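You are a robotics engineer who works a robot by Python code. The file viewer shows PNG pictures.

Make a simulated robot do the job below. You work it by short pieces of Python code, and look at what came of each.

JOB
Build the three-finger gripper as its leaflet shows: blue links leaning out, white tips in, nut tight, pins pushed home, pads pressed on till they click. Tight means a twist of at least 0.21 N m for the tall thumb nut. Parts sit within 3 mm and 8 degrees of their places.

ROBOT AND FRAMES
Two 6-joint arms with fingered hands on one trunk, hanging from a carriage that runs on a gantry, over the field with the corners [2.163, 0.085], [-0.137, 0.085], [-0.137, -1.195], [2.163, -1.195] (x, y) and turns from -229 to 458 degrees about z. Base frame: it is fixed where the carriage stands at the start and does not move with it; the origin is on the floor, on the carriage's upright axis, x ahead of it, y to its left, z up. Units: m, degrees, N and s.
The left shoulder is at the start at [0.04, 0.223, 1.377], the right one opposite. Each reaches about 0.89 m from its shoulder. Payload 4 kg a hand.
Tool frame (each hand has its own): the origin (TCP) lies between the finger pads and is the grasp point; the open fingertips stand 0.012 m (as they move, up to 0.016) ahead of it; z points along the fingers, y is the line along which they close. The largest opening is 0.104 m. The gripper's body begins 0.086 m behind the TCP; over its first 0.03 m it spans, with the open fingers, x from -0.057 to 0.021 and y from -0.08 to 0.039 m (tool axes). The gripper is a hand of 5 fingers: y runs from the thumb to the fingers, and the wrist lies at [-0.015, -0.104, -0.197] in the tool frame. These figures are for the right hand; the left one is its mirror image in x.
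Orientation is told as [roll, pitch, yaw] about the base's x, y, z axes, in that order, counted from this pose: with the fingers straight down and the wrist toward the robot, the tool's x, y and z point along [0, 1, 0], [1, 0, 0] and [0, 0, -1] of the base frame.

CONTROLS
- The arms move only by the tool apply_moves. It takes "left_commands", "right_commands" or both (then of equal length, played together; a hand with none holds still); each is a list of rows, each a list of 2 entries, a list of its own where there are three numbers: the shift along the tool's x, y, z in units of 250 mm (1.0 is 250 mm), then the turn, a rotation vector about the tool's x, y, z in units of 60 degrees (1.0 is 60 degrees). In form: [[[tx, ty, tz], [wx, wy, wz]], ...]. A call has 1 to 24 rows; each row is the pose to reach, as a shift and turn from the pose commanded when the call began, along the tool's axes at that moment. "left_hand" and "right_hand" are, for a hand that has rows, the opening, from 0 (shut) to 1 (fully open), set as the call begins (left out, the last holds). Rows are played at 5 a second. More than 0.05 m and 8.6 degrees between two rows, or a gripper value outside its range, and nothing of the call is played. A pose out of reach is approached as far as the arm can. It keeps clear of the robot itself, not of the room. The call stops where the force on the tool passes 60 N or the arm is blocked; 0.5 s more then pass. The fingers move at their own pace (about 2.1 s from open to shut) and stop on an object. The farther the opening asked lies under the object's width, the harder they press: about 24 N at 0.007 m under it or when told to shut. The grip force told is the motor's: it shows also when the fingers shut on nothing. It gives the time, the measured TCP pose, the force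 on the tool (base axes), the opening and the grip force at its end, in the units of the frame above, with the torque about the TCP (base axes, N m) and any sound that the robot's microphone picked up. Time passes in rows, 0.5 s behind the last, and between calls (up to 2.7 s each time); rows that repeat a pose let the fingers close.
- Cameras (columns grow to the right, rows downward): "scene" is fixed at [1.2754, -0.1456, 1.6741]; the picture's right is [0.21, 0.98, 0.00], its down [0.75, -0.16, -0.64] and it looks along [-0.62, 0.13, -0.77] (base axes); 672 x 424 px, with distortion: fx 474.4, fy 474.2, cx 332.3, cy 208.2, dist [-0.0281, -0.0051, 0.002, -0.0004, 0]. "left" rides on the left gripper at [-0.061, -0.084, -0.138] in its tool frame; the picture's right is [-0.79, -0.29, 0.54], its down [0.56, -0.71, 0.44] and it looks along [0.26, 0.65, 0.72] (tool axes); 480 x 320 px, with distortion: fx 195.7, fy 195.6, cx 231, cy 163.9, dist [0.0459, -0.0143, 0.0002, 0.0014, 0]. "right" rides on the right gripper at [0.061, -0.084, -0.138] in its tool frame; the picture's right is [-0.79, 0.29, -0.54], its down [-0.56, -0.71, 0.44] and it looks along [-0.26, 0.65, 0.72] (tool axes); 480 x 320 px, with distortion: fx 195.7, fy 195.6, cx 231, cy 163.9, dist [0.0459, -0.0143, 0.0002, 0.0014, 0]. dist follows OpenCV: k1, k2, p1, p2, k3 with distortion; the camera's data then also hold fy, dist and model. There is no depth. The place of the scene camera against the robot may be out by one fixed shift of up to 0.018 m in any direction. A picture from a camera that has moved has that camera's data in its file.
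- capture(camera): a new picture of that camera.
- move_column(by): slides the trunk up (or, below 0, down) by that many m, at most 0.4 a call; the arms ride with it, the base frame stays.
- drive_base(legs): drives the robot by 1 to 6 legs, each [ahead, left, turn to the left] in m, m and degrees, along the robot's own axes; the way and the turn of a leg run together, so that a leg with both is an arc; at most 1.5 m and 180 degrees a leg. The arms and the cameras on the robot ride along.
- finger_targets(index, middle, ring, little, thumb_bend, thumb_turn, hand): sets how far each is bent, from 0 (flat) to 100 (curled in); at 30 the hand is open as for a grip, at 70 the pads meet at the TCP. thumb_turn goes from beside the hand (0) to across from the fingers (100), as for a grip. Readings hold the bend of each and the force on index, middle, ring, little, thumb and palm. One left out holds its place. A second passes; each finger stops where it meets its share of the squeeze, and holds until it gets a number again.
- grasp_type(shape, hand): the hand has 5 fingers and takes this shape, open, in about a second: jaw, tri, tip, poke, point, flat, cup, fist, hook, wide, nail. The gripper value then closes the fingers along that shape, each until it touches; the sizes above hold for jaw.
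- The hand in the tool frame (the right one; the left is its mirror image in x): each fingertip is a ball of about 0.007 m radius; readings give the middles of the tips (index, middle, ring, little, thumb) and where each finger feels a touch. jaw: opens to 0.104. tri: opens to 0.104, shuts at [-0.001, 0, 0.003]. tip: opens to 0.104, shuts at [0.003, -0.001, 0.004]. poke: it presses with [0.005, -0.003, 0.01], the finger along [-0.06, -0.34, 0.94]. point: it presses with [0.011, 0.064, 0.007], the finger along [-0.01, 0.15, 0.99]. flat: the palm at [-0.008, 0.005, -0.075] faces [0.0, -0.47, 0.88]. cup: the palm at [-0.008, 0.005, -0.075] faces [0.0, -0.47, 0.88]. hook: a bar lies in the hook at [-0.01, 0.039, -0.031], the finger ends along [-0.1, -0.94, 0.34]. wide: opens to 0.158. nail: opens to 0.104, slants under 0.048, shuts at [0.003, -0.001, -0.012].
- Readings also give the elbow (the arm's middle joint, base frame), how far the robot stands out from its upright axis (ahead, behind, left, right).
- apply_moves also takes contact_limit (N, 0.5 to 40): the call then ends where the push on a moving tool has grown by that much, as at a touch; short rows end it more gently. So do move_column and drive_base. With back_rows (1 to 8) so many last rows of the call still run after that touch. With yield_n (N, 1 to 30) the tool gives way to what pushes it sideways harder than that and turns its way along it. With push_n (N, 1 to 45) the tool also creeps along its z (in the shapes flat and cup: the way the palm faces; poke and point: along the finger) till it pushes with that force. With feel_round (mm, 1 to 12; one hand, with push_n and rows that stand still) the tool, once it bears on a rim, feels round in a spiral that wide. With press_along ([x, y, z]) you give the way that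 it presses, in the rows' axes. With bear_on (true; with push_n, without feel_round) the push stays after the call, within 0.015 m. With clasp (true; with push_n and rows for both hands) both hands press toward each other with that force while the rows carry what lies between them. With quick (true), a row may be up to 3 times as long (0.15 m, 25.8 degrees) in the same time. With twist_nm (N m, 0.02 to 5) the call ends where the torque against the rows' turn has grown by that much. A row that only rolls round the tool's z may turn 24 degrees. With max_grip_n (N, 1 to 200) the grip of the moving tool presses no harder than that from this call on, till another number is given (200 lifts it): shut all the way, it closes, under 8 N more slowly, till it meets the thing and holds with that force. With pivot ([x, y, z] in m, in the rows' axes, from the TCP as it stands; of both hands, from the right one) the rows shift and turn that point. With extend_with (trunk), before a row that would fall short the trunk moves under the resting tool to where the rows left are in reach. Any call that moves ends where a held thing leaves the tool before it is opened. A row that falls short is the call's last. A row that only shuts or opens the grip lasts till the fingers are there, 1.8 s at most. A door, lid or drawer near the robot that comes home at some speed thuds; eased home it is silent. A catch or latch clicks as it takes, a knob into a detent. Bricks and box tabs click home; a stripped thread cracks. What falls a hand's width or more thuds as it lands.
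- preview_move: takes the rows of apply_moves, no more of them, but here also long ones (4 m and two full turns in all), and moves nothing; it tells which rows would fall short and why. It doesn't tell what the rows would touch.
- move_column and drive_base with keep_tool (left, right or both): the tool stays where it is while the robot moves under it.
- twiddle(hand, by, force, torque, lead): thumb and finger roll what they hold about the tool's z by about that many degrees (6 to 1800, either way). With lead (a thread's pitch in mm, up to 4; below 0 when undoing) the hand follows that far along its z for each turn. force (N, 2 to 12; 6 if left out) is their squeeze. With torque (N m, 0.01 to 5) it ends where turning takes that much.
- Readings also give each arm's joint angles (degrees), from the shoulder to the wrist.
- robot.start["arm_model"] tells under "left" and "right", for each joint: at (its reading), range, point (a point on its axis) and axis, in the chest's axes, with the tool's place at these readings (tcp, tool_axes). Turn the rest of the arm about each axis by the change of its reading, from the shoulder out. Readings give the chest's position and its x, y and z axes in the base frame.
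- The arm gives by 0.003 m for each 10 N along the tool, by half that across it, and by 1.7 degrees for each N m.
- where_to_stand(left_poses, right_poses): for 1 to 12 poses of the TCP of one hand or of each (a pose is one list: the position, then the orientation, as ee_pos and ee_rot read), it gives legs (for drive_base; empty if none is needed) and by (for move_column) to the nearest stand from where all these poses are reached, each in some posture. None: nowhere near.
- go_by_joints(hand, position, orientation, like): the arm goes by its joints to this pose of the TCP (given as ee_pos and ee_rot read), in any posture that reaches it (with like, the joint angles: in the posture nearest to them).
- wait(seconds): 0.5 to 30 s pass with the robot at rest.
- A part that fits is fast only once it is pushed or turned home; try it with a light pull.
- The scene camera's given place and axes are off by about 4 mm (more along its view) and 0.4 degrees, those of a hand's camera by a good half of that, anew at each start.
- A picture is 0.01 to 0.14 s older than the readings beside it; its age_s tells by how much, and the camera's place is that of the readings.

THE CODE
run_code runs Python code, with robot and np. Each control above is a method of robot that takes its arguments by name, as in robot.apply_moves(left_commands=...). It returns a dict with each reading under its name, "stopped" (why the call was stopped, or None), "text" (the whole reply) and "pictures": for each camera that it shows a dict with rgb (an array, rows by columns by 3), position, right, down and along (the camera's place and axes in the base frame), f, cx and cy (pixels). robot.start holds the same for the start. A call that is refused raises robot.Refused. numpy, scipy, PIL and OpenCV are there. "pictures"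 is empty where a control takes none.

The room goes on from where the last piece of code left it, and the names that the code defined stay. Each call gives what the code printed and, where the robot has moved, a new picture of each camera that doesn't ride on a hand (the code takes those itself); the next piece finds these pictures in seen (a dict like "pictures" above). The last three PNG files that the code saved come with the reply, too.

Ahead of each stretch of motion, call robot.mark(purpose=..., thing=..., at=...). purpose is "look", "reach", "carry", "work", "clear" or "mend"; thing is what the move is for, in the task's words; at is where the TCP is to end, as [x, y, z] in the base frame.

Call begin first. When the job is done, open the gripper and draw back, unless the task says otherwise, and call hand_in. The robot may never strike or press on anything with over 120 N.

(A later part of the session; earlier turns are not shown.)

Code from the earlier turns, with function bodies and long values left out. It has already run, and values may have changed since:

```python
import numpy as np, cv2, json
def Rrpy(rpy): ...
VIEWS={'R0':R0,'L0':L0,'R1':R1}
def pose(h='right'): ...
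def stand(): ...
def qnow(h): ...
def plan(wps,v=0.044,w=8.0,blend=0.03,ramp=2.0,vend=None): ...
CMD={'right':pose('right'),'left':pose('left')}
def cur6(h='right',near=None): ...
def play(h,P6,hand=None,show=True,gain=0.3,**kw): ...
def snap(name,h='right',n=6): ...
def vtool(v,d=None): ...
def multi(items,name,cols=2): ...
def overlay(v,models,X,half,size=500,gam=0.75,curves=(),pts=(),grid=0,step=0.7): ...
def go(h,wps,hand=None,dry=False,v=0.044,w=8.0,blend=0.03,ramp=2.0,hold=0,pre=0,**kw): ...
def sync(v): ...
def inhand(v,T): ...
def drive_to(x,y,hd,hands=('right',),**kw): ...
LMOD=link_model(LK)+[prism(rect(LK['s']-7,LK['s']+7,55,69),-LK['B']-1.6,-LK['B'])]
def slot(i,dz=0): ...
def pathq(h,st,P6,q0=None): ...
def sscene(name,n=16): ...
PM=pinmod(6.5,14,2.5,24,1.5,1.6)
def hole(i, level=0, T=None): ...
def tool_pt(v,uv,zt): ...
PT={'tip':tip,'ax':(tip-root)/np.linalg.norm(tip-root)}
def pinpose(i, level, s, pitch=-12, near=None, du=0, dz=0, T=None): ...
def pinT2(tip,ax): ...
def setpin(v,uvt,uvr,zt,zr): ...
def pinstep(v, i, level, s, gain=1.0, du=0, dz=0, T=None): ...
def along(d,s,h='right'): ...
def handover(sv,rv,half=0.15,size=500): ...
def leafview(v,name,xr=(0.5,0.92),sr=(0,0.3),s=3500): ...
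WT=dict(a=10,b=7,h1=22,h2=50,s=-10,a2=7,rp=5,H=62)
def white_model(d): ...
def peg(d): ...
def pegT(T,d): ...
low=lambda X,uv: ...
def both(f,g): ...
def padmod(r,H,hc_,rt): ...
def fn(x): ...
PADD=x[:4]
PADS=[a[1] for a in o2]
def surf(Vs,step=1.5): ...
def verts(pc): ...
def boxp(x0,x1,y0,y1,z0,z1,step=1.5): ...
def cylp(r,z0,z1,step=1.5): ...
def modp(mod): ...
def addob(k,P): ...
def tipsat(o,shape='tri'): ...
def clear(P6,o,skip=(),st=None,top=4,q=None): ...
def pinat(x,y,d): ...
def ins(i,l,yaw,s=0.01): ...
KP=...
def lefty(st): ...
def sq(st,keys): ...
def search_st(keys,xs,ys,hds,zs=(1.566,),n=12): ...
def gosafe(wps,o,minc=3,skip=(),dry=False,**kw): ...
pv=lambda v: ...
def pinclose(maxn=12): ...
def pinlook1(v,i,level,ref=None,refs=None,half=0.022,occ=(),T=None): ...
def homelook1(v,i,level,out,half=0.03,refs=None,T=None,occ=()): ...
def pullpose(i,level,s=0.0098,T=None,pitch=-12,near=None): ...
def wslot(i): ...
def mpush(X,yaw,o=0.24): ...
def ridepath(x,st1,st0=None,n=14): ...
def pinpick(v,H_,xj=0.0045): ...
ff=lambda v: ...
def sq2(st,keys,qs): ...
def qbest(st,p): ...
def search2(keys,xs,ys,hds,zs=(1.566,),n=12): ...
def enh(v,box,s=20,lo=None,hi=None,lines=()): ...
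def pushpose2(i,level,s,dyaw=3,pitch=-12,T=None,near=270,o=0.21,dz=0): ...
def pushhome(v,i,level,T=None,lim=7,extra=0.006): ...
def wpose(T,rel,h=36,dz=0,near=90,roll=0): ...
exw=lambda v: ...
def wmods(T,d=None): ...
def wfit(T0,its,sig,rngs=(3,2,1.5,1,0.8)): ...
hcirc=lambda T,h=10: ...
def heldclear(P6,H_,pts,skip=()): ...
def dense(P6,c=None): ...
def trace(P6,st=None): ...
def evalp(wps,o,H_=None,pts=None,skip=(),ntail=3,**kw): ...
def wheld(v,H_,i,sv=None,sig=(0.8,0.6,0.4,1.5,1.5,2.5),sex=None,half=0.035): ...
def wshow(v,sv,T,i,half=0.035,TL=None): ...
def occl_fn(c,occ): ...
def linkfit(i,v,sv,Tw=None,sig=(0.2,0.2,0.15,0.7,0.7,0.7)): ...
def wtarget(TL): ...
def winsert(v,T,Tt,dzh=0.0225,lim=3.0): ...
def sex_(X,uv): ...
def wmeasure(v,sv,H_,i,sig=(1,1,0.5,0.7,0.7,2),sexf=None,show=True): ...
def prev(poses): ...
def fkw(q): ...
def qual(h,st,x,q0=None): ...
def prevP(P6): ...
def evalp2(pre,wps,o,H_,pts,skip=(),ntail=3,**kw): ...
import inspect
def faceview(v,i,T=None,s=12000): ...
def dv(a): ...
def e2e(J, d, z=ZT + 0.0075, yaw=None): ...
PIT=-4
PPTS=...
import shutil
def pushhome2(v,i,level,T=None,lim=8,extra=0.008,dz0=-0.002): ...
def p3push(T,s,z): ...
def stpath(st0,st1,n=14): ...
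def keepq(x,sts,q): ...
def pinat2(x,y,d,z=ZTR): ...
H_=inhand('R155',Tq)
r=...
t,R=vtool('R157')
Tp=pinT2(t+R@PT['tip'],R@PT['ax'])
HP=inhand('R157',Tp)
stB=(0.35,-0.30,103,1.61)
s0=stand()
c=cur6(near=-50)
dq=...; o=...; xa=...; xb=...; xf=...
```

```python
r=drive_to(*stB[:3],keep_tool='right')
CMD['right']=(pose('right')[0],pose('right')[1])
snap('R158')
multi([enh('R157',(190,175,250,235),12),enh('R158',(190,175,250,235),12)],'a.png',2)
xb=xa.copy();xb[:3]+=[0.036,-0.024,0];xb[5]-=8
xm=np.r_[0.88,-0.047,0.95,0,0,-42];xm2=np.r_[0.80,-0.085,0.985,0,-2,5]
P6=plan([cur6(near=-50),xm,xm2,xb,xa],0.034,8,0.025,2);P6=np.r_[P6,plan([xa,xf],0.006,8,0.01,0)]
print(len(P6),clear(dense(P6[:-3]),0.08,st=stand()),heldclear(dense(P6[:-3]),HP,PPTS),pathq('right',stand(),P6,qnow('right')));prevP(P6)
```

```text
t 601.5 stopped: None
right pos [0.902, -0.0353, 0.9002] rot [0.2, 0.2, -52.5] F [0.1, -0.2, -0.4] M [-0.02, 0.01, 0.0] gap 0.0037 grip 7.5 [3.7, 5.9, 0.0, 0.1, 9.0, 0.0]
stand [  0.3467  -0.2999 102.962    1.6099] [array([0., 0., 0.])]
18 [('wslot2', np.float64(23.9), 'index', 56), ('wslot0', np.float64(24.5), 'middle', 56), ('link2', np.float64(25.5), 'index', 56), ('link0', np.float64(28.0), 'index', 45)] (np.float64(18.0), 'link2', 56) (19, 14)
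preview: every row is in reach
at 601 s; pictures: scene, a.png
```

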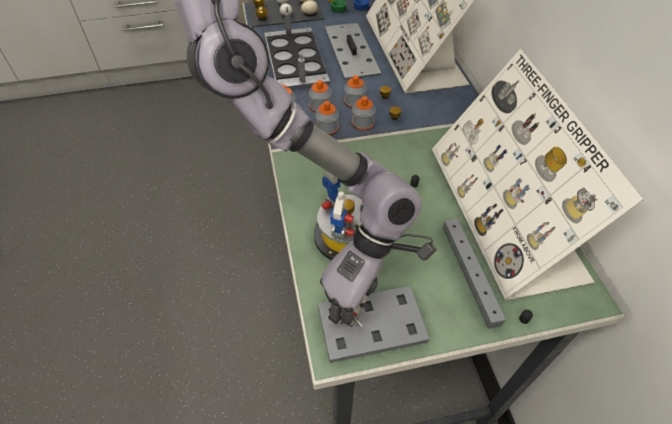

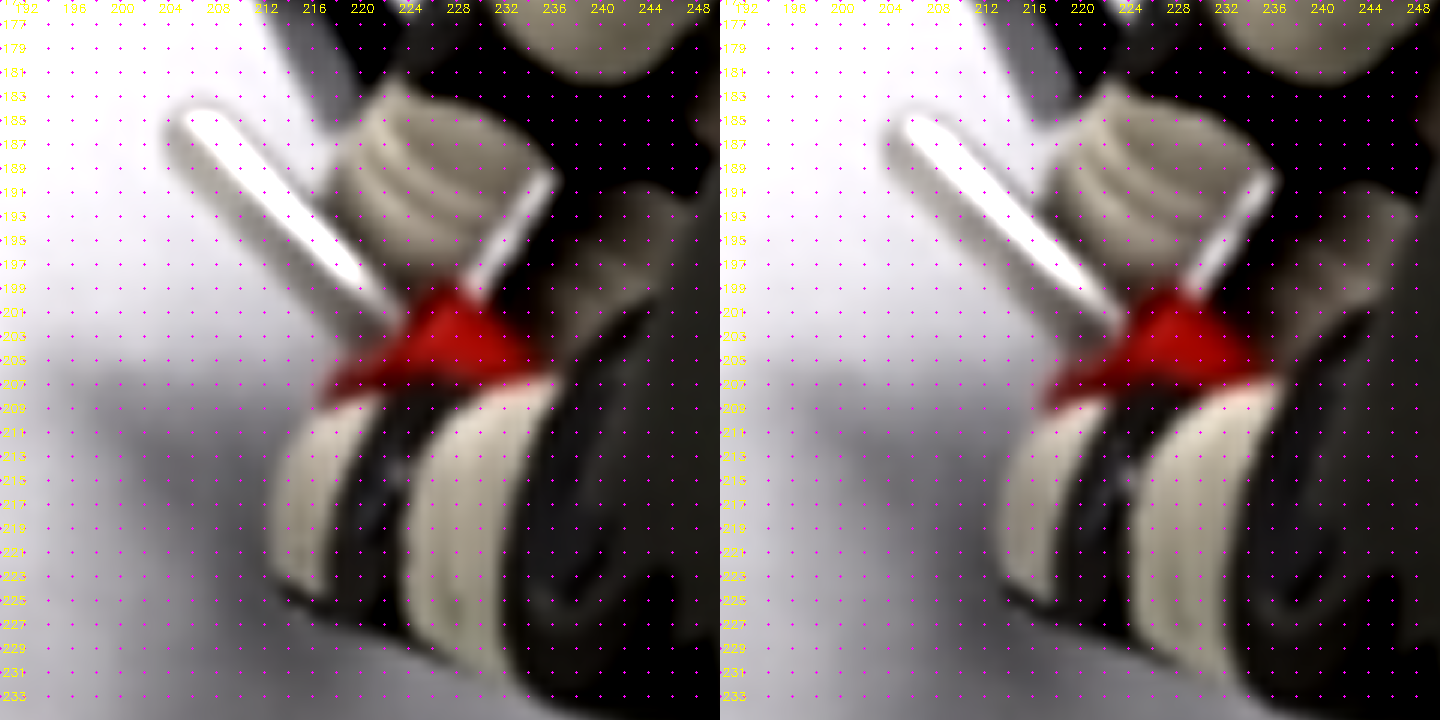

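```python
r=play('right',P6)
snap('R159');sscene('S159')
pinlook1('R159',2,1,ref='R158')
TL2=linkfit(2,'R159',None,wslot(2))
p,d=hole(2,1);p2,d2=hole(2,1,TL2);u=np.cross([0,0,1.],d);print('hole2 shift (along,out,up)',(np.array([d,u,[0,0,1]])@(p2-p)*1e3).round(2))
```

```text
t 605.6 stopped: None
right pos [0.6782, -0.0637, 0.9845] rot [-1.1, -3.8, 43.9] F [0.1, 0.3, -0.2] M [-0.03, -0.01, 0.02] gap 0.0036 grip 8.3 [3.9, 6.0, 0.0, 0.0, 9.1, 0.1]
["right joints allow a turn about the tool's z of: [110.0, -50.0]"]
  meas-cmd mm [ 0.2 -0.7 -0.7]
n/med [(464, 0.21), (29, 0.22)]
R159 tool shift mm/deg [-0.19 -0.34  0.04 -0.    0.    0.01] sd [0.24 0.21 0.39 0.09 0.1  0.09]
tip rel hole (along,out,up) mm [-5.35  0.65 -0.16] axis [0.1 0. ]
n/med [(148, 0.3)]
fit [-0.06  0.03  0.   -0.23 -0.17 -0.18] [0.19 0.19 0.15 0.2  0.19 0.45]
hole2 shift (along,out,up) [0.38 0.12 0.05]
at 606 s; pictures: scene, a.png
```

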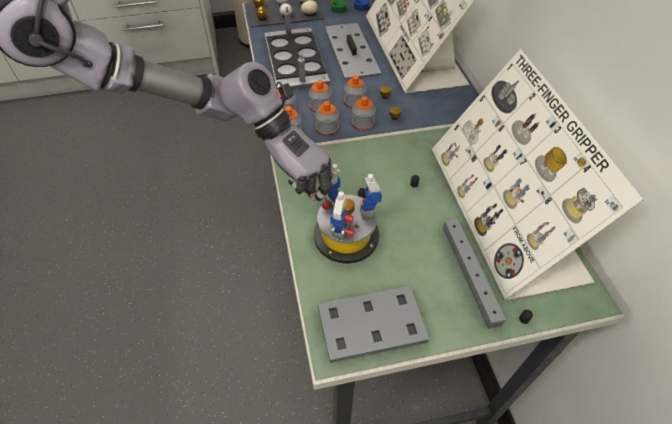

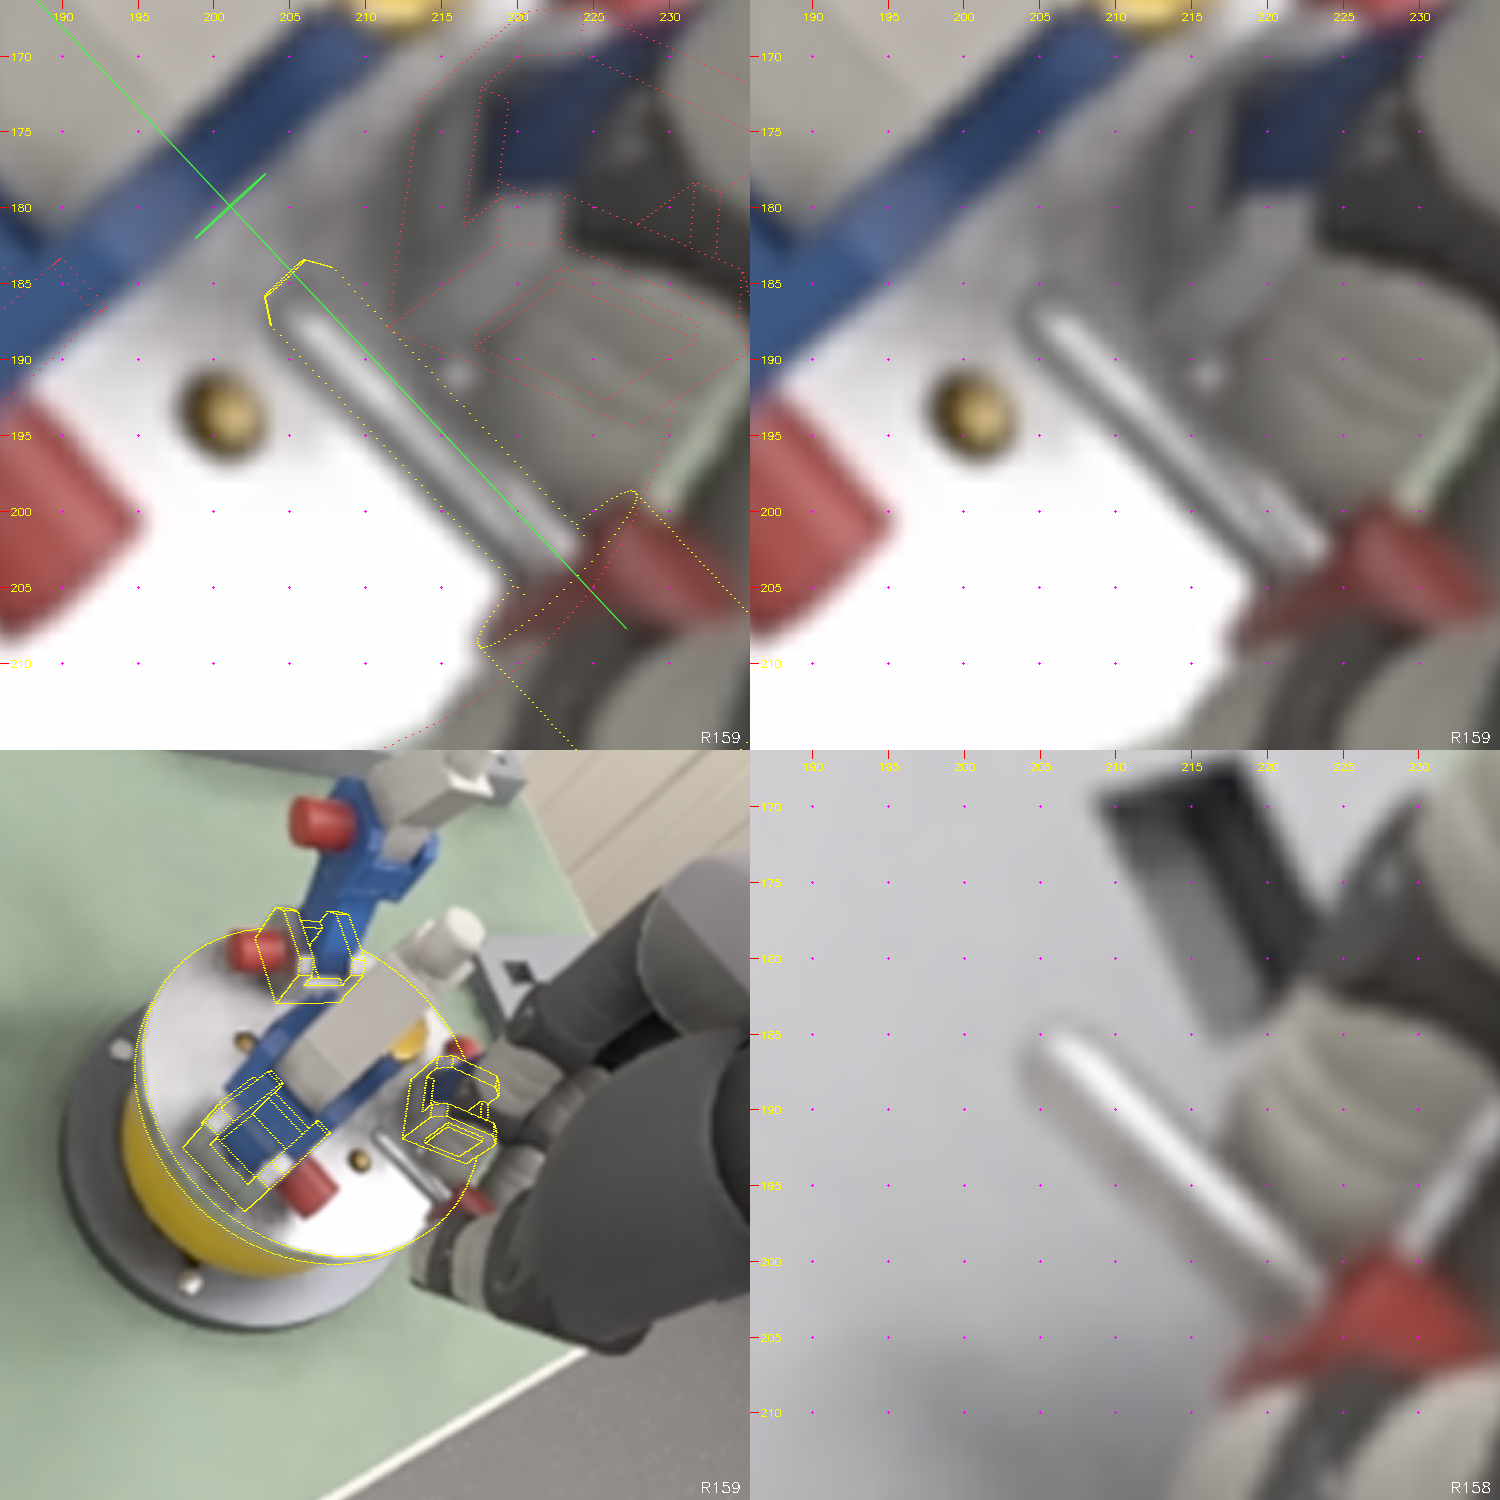

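```python
setpin('R159',(204.6,185.2),(221.9,203.3),0.0057,0.0057)
robot.mark(purpose='work',thing='upper pin',at=[float(x_) for x_ in pinpose(2,1,-0.009,pitch=PIT,near=40)[:3]])
sync('R159');a=pinstep('R159',2,1,0.002,.85,du=0.0001);b=pinstep('R159',2,1,-0.010,.85,du=0.0001);print(cur6(),a)
r=go('right',[a,b],v=0.002,ramp=0,blend=0.0003,contact_limit=2)
snap('R160');pinlook1('R160',2,1,ref='R159')
```

```text
tip [25.55  7.38  5.7 ] root [3.45 1.12 5.7 ] len 22.97
[ 0.67768322 -0.06360025  0.98501654 -1.12906362 -3.83759329 43.81487686] [ 0.67659213 -0.05994718  0.98533623 -1.12906362 -3.83759329 43.81487686]
rows 8 ik err 0.0mm margin 23 maxdq 1 elbow z 1.33 qend [-42.   3.  98. -49. -47.  93.]
t 607.4 stopped: stopped in row 7 (right hand): the force on the tool changed by as much as was asked; the commanded pose now lies on the row's line, as far along as the tool got
right pos [0.6748, -0.056, 0.9853] rot [-1.1, -3.8, 44.0] F [1.3, -1.1, 0.2] M [-0.02, -0.02, 0.01] gap 0.0034 grip 7.7 [3.6, 6.3, 0.0, 0.0, 9.3, 0.0]
["right joints allow a turn about the tool's z of: [110.0, -50.0]", "stopped in row 7 (right hand): the force on the tool changed by as much as was asked; the commanded pose now lies on the row's line, as far along as the tool got"]
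n/med [(435, 0.28), (32, 0.21)]
R160 tool shift mm/deg [ 0.2  -0.48  0.1  -0.01 -0.01 -0.  ] sd [0.23 0.21 0.4  0.09 0.1  0.09]
tip rel hole (along,out,up) mm [ 2.22 -0.1  -0.1 ] axis [ 0.7 -0. ]
at 607 s; pictures: scene, a.png
```

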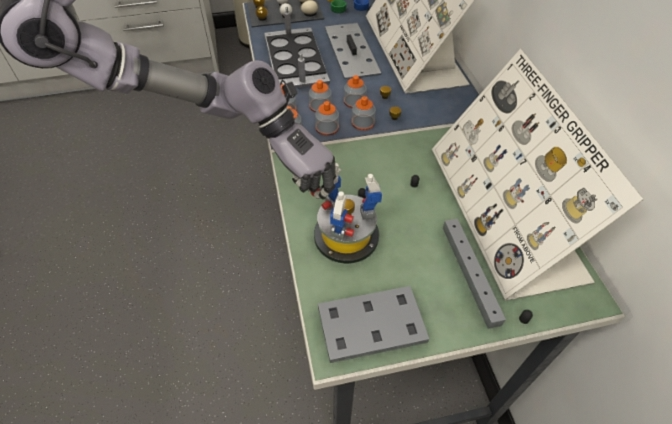

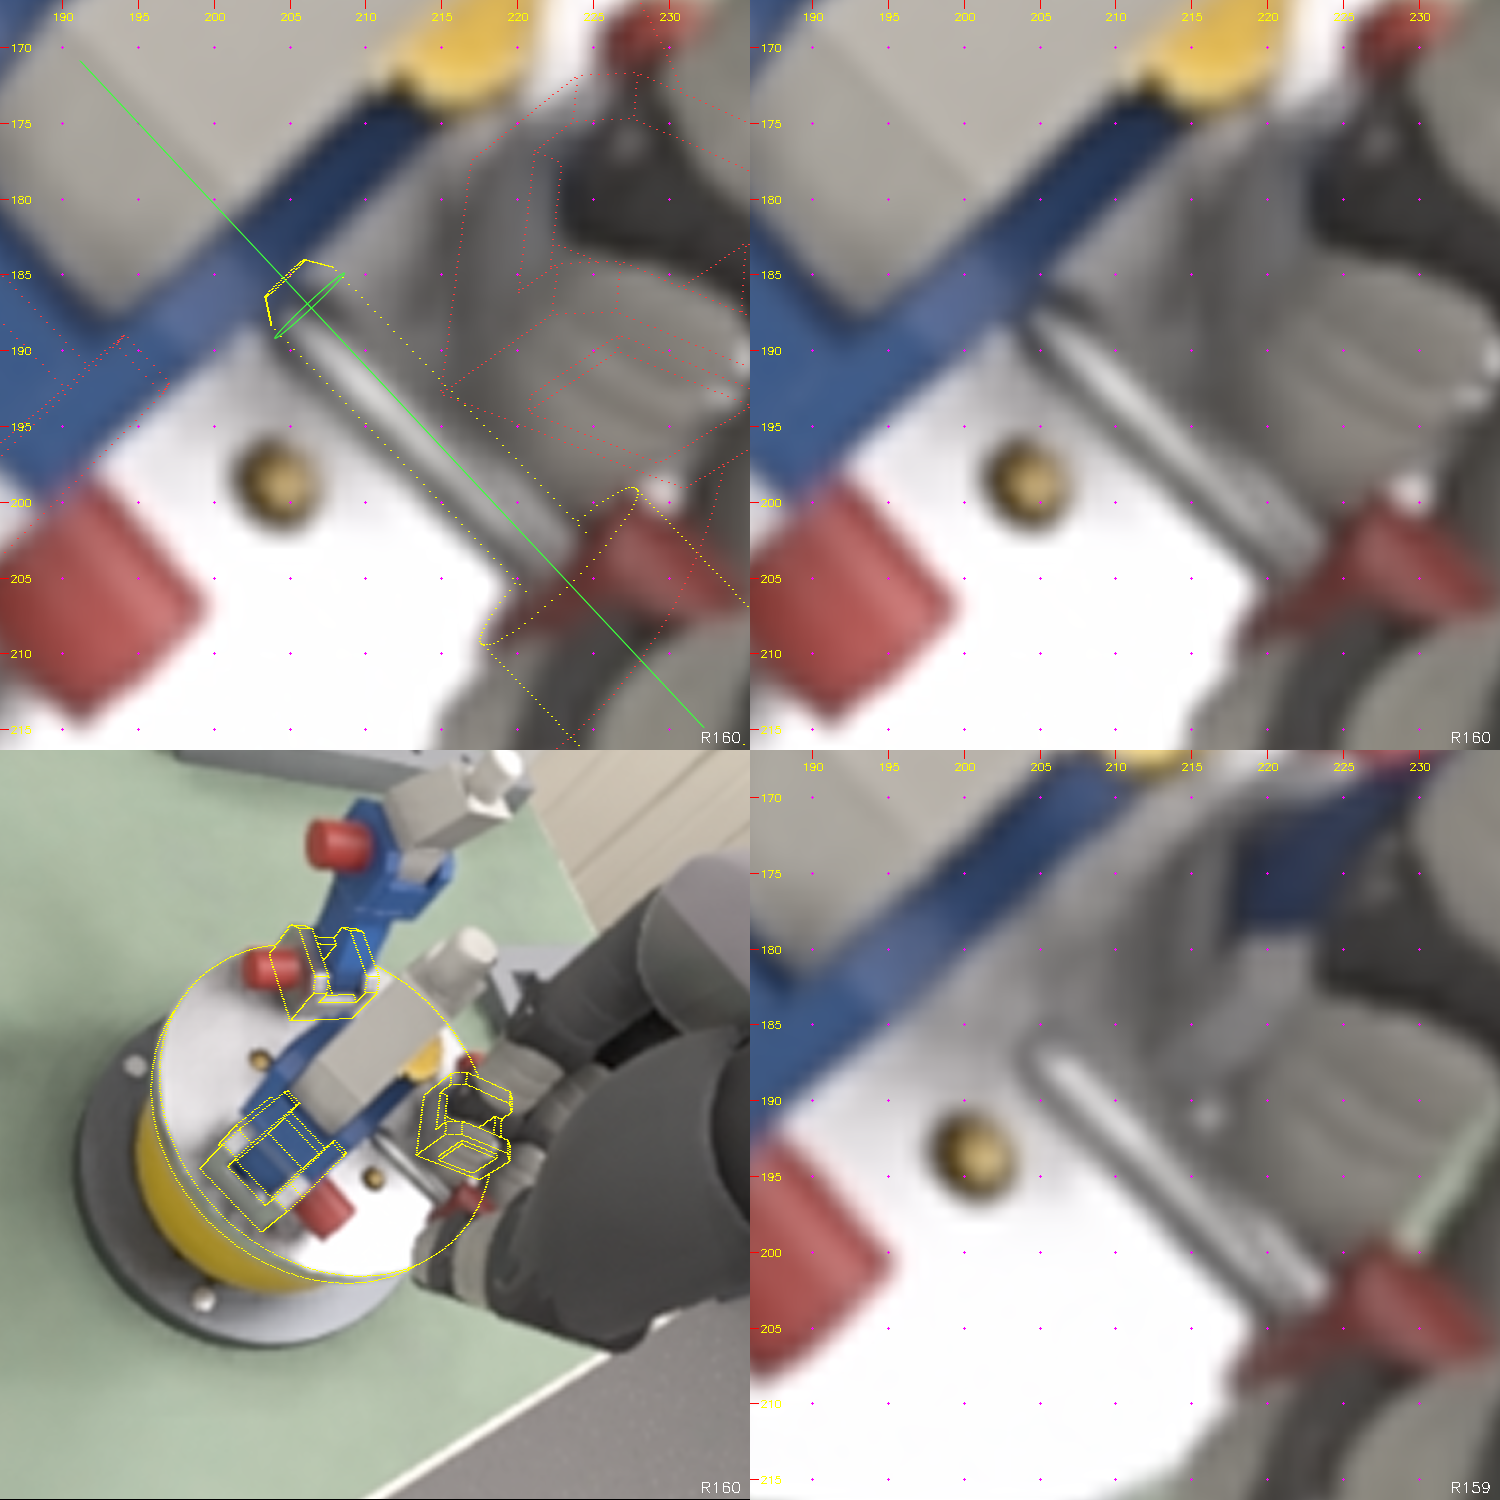

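```python
robot.mark(purpose='mend',thing='upper pin',at=[float(x_) for x_ in pinpose(2,1,0.002,pitch=PIT,near=40)[:3]])
p,d=hole(2,1);u=np.cross([0,0,1.],d);sync('R160')
w=along(d,-0.0035);w[:3]+=-u*0.0007+[0,0,0.0003]
r=play('right',[along(d,-0.002),w],gain=0)
snap('R161');sscene('S161');pinlook1('R161',2,1,ref='R160');shutil.copy('a.png','b.png')
t,R=vtool('R161');Tp=pinT2(t+R@PT['tip'],R@PT['ax'])
multi([enh('R161',(196,178,232,214),20,lo=60,hi=200),overlay('S161',[(PM,Tp),(LMOD,slot(2))],p,0.03,720)],'a.png',2)
```

```text
t 608.1 stopped: None
right pos [0.6775, -0.057, 0.9856] rot [-1.0, -3.8, 44.0] F [0.5, 0.1, -0.3] M [-0.01, -0.03, 0.01] gap 0.0034 grip 7.8 [4.1, 5.8, 0.0, 0.1, 9.1, 0.1]
["right joints allow a turn about the tool's z of: [110.0, -50.0]"]
  meas-cmd mm [ 0.3  1.8 -0. ]
n/med [(447, 0.3), (32, 0.17)]
R161 tool shift mm/deg [-0.25 -0.69 -0.06 -0.02  0.01  0.01] sd [0.24 0.22 0.4  0.09 0.1  0.09]
tip rel hole (along,out,up) mm [-0.99 -1.2   0.28] axis [0.7 0. ]
at 608 s; pictures: scene, b.png, a.png
```

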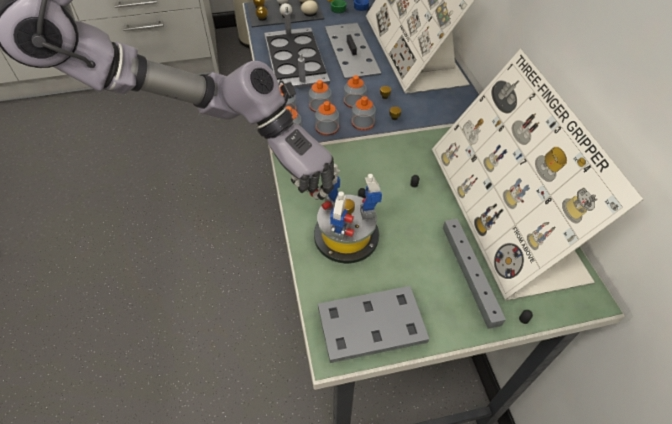

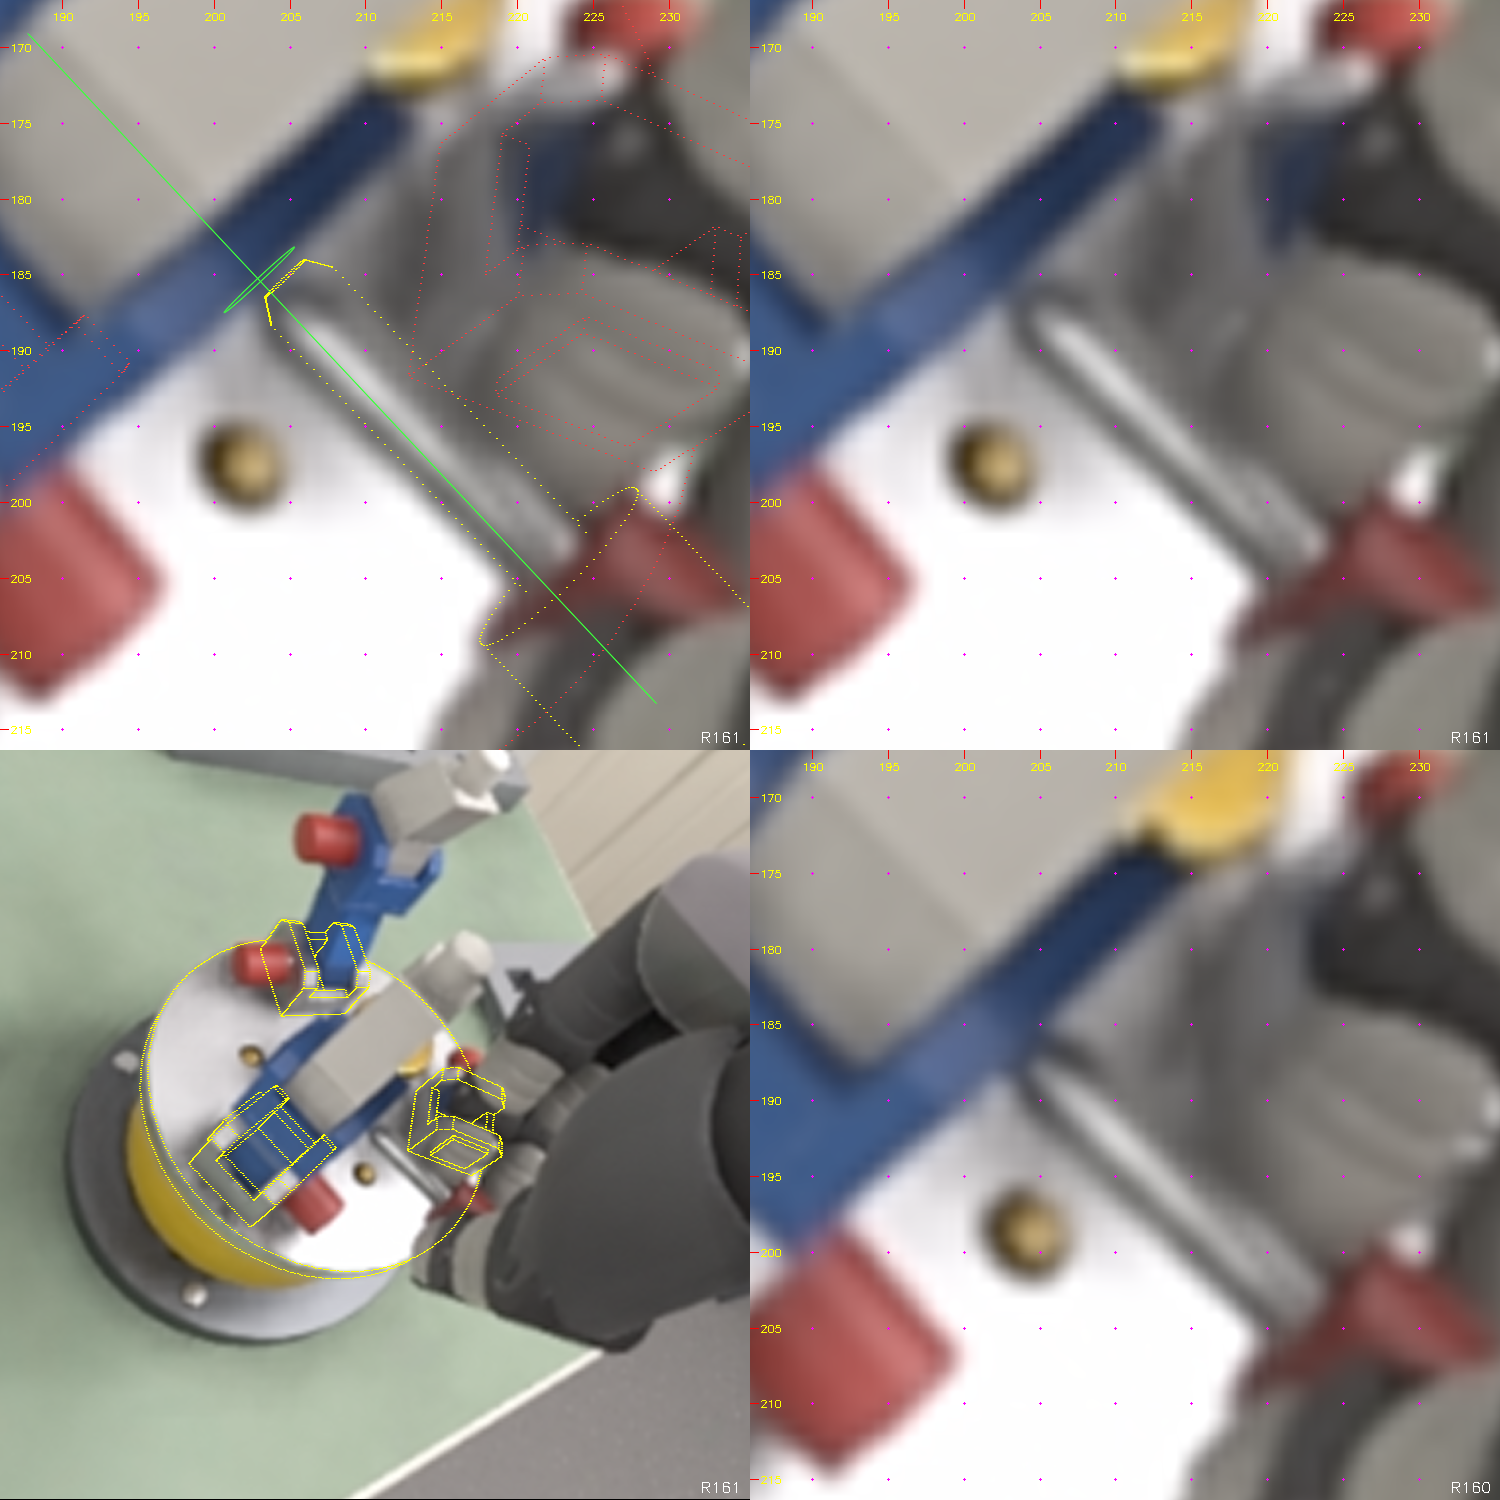

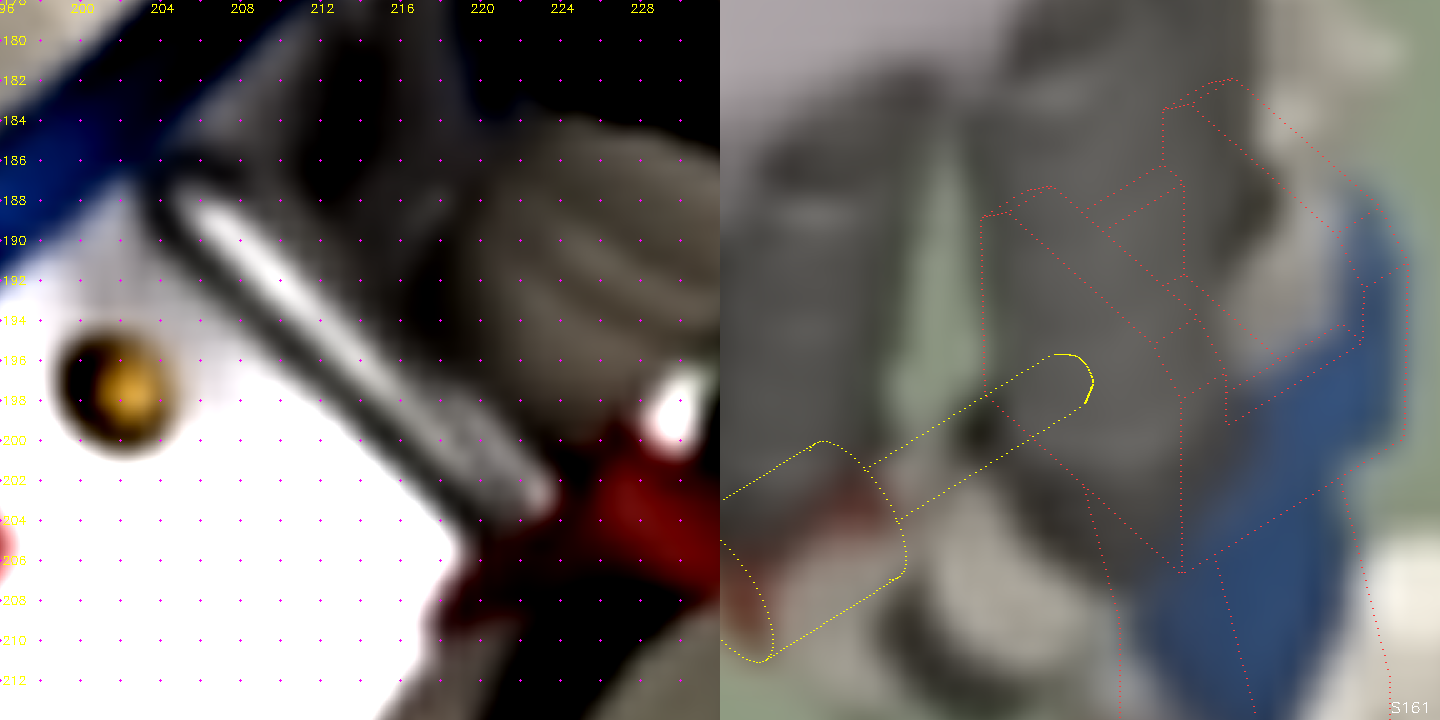

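```python
setpin('R161',(203.8,186.6),(221.9,203.4),0.0060,0.0056)
t,R=vtool('R161');f=t+R@PT['tip'];print((np.array([d,u,[0,0,1]])@(f-p)*1e3).round(2),np.degrees(np.array([u,[0,0,1]])@(R@PT['ax'])).round(1))
robot.mark(purpose='work',thing='upper pin',at=[float(x_) for x_ in pinpose(2,1,-0.009,pitch=PIT,near=40)[:3]])
sync('R161');a=pinstep('R161',2,1,0.0003,.9,du=0.0);b=pinstep('R161',2,1,-0.0105,.9,du=0.0);print(cur6(),a)
r=go('right',[a,b],v=0.0015,ramp=0,blend=0.0002,contact_limit=1.8)
snap('R162');pinlook1('R162',2,1,ref='R161')
```

```text
tip [25.57  5.87  6.  ] root [3.46 0.97 5.6 ] len 22.66
[-1.39  0.22 -0.12] [ 4.  -1.2]
[ 0.67741767 -0.05838656  0.98565755 -1.12906362 -3.83759329 43.81487686] [ 0.67709223 -0.05732266  0.98576229 -1.12906362 -3.83759329 43.81487686]
rows 8 ik err 0.0mm margin 23 maxdq 0 elbow z 1.33 qend [-41.   3.  98. -49. -47.  93.]
t 610.0 stopped: None
right pos [0.6719, -0.0472, 0.9869] rot [-1.0, -3.9, 44.0] F [-0.7, -1.3, 1.3] M [-0.03, -0.01, 0.0] gap 0.0036 grip 7.9 [4.7, 5.4, 0.1, 0.0, 9.0, 0.0]
["right joints allow a turn about the tool's z of: [110.0, -50.0]"]
  meas-cmd mm [-0.2  0.5  1.1]
n/med [(421, 0.28), (28, 0.23)]
R162 tool shift mm/deg [-0.36 -0.54 -0.11 -0.02  0.02  0.01] sd [0.24 0.21 0.4  0.09 0.1  0.09]
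tip rel hole (along,out,up) mm [1.075e+01 1.000e-02 5.500e-01] axis [ 4.  -1.2]
at 610 s; pictures: scene, a.png
```

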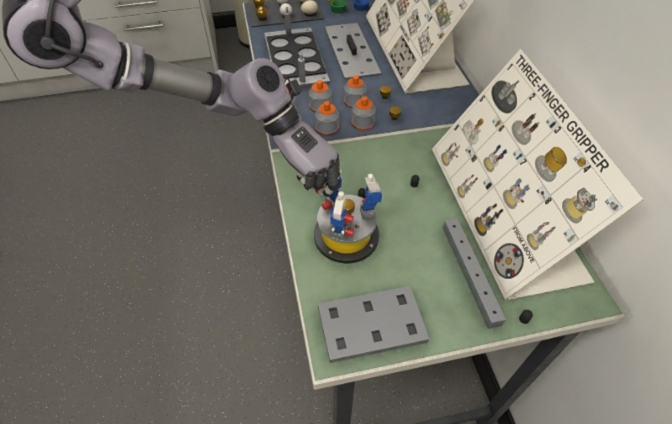

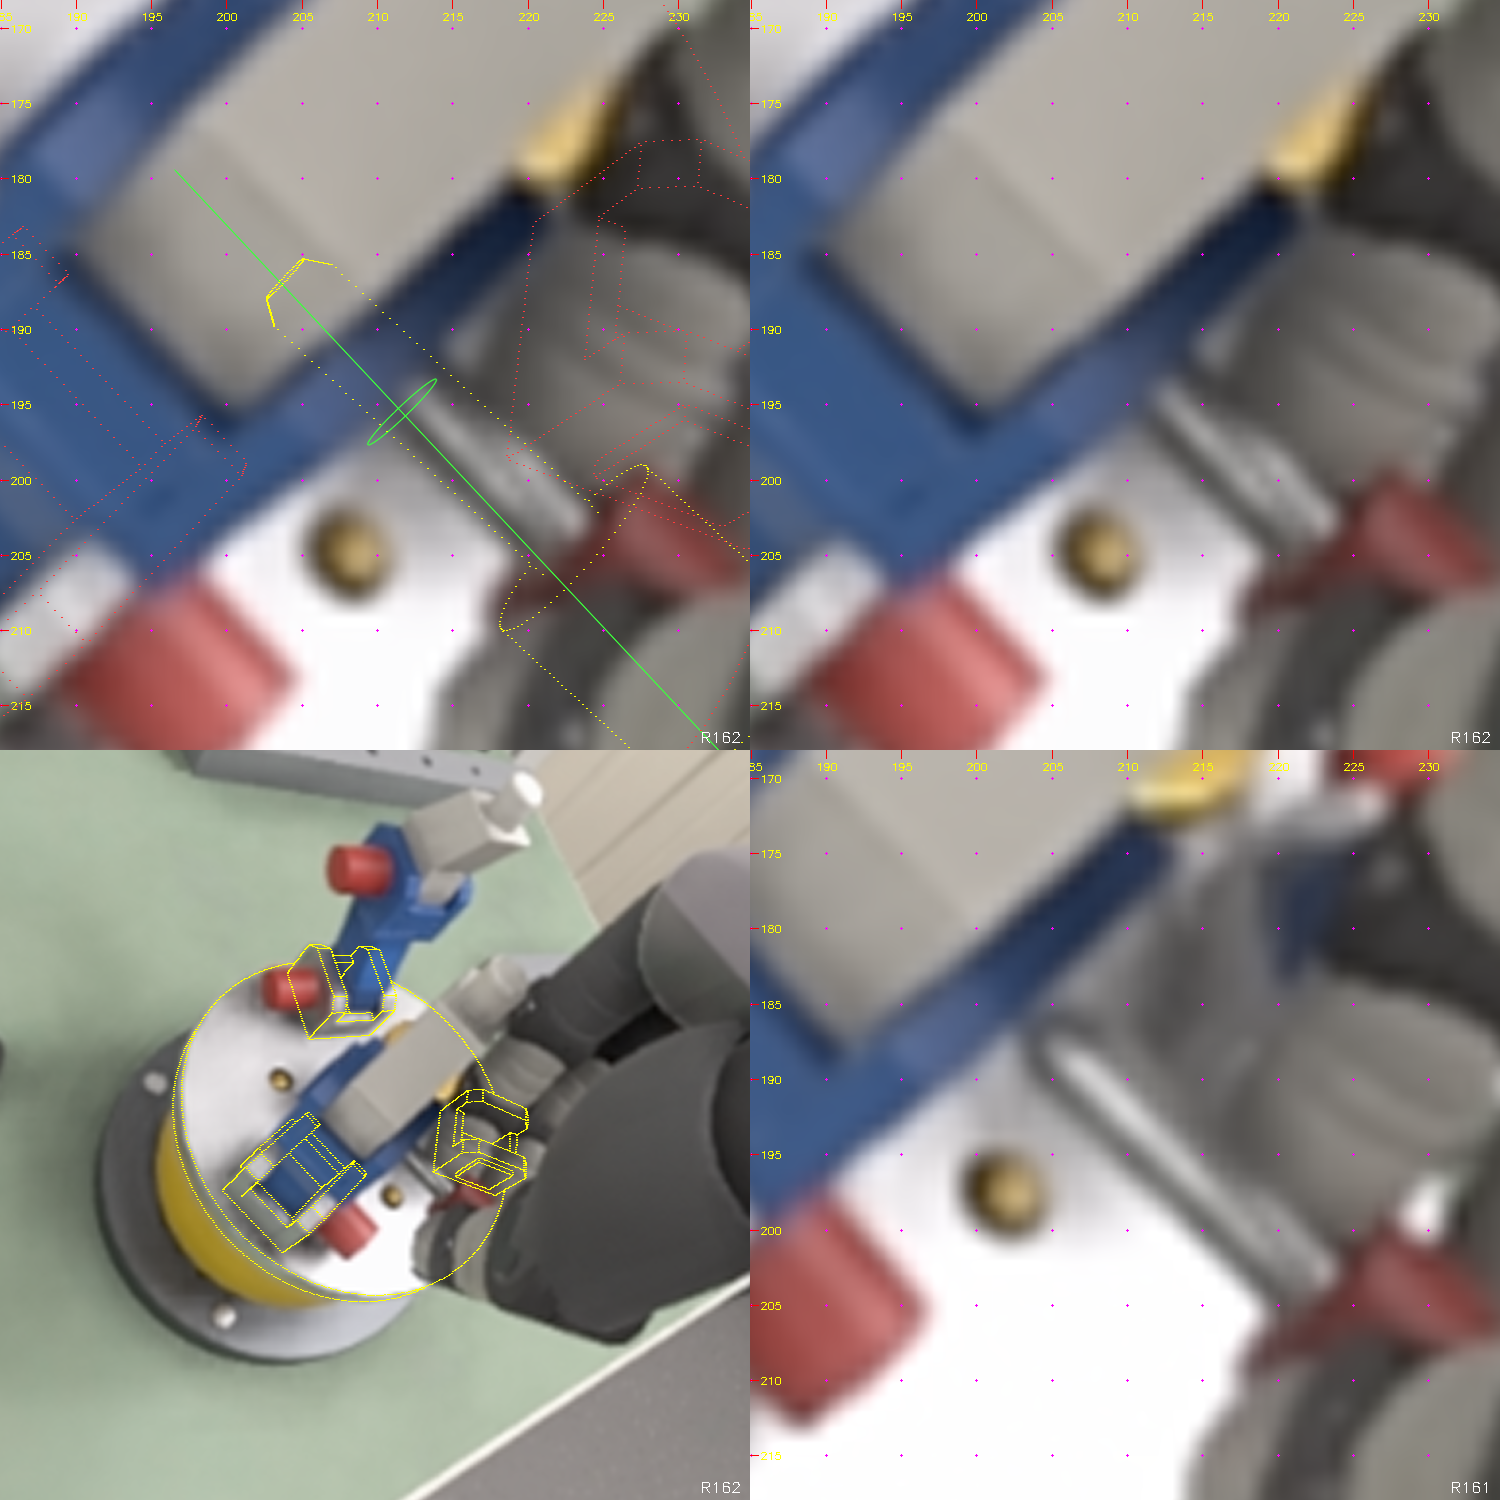

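```python
p,d=hole(2,1);sync('R162')
rel=[along(d,-s) for s in (0.0,0.0015,0.003,0.005)]
for k,x_ in enumerate(rel): x_[:3]+=(u*0.001-[0,0,0.0006])*min(k,2)/2
w1=rel[-1].copy();w1[:3]-=d*0.029;w2=pushpose2(2,1,0.040,near=40,dz=-0.002,pitch=PIT)
print(rel[0],w2)
P6=np.r_[rel,plan([rel[-1],w1,w2],0.012,4,0.004,1.0)]
print(clear(dense(P6[3:]),0.21),pathq('right',stand(),P6,qnow('right')))
r=play('right',P6,hand=0.21)
snap('R163');homelook1('R163',2,1,0.0145)
```

```text
[ 0.6720051  -0.04751346  0.98631949 -1.12906362 -3.83759329 43.81487686] [ 0.67000678 -0.0849293   0.98044496  0.         -4.         30.40677877]
[('link2', np.float64(1.9), 'index', 0), ('wslot2', np.float64(2.7), 'index', 0), ('wslot0', np.float64(9.6), 'middle', 1), ('link0', np.float64(21.5), 'middle', 3)] (17, 2)
t 613.6 stopped: None
right pos [0.6719, -0.086, 0.9804] rot [-0.2, -4.0, 30.1] F [-0.5, -0.5, 1.0] M [0.02, -0.01, 0.02] gap 0.0225 grip 0.1 [0.1, 0.1, 0.0, 0.0, 0.0, 0.0]
["right joints allow a turn about the tool's z of: [90.0, -60.0]"]
  meas-cmd mm [ 1.9 -1.1 -0. ]
n/med [(585, 0.32), (32, 0.2)]
R163 tool shift mm/deg [-1.05 -0.54 -0.38 -0.04  0.03  0.07] sd [0.27 0.2  0.37 0.09 0.1  0.09]
index rel hole [-41.4   0.5  -2.2]
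at 614 s; pictures: scene, a.png
```

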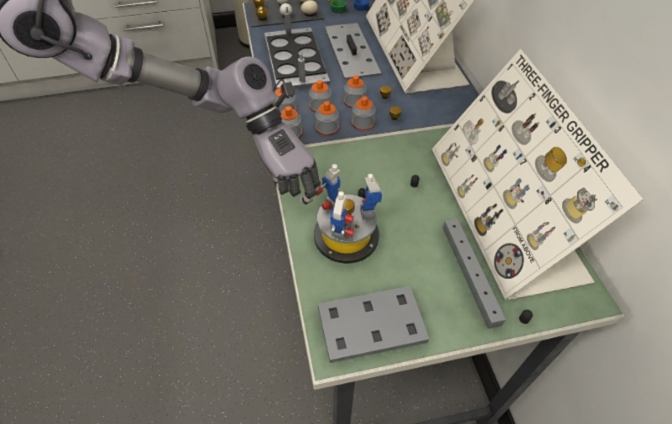

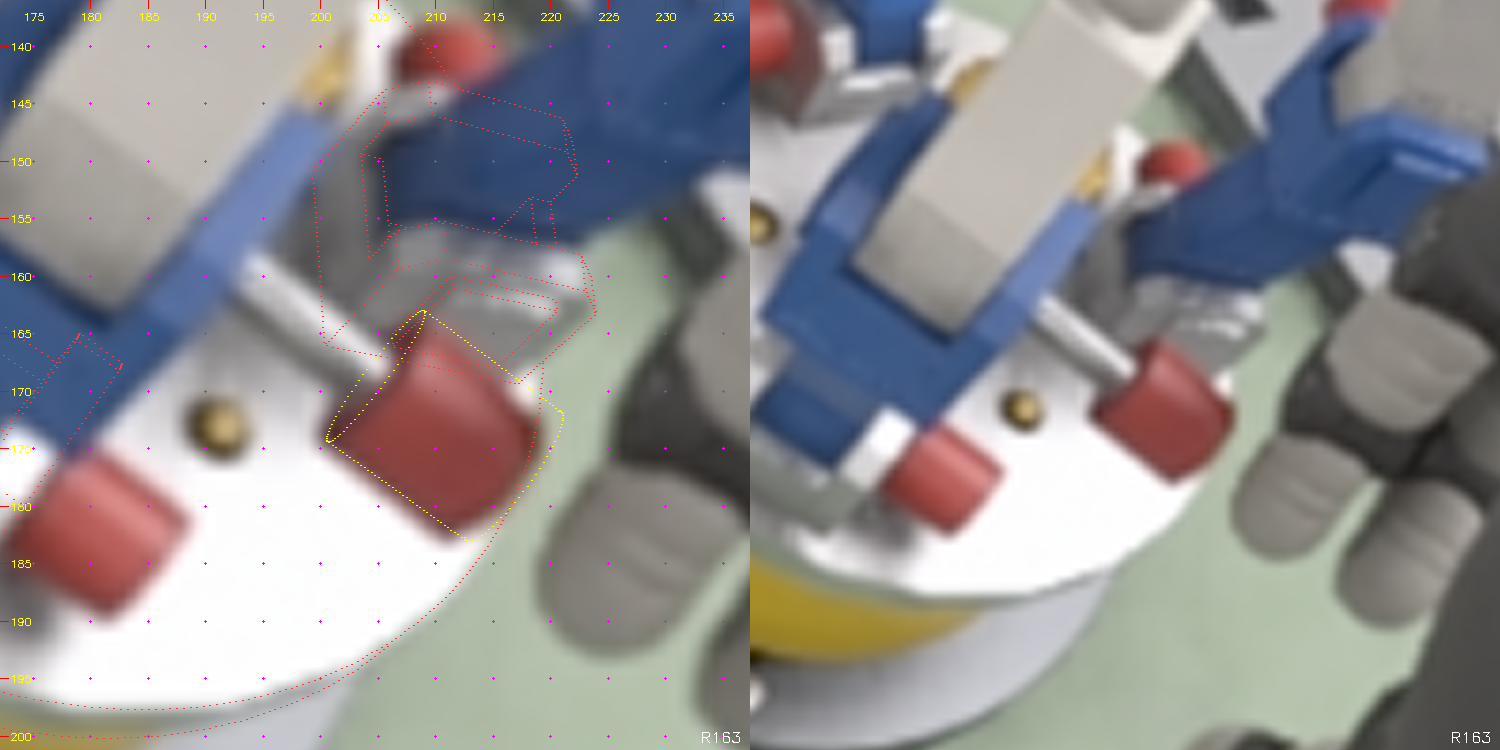

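```python
sync('R163');t,R=vtool('R163');e=p-(t+R@VIEWS['R163']['tips'][0]);al=e@d;lat=e-d*al;print((lat*1e3).round(1),al)
w1=along(d,0.005);w1[:3]+=lat*0.9+[0,0,-0.002]-u*0.0008;w2=along(d,al-0.024);w2[:3]+=lat*0.9+[0,0,0.0]-u*0.0003;w3=w2.copy();w3[:3]+=d*0.011
r=go('right',[w1,w2,w3],v=0.003,ramp=0,blend=0.001,contact_limit=8)
snap('R164');homelook1('R164',2,1,0.0)
```

```text
[0.5 0.2 2.2] 0.041381853988541425
rows 10 ik err 0.0mm margin 21 maxdq 0 elbow z 1.32 qend [-39.  -2.  96. -52. -55. 102.]
t 615.9 stopped: None
right pos [0.6596, -0.0635, 0.9814] rot [-0.5, -4.0, 30.1] F [3.3, -6.7, 1.1] M [0.07, -0.02, -0.15] gap 0.0223 grip 0.0 [7.6, 0.1, 0.0, 0.0, 0.0, 0.0]
["right joints allow a turn about the tool's z of: [90.0, -60.0]"]
  meas-cmd mm [ 1.8 -2.9 -0.5]
n/med [(445, 0.32), (13, 0.42)]
R164 tool shift mm/deg [ 0.04 -0.91 -0.04 -0.03 -0.01 -0.04] sd [0.26 0.24 0.4  0.09 0.1  0.09]
index rel hole [-15.6   0.3  -1.2]
at 616 s; pictures: scene, a.png
```

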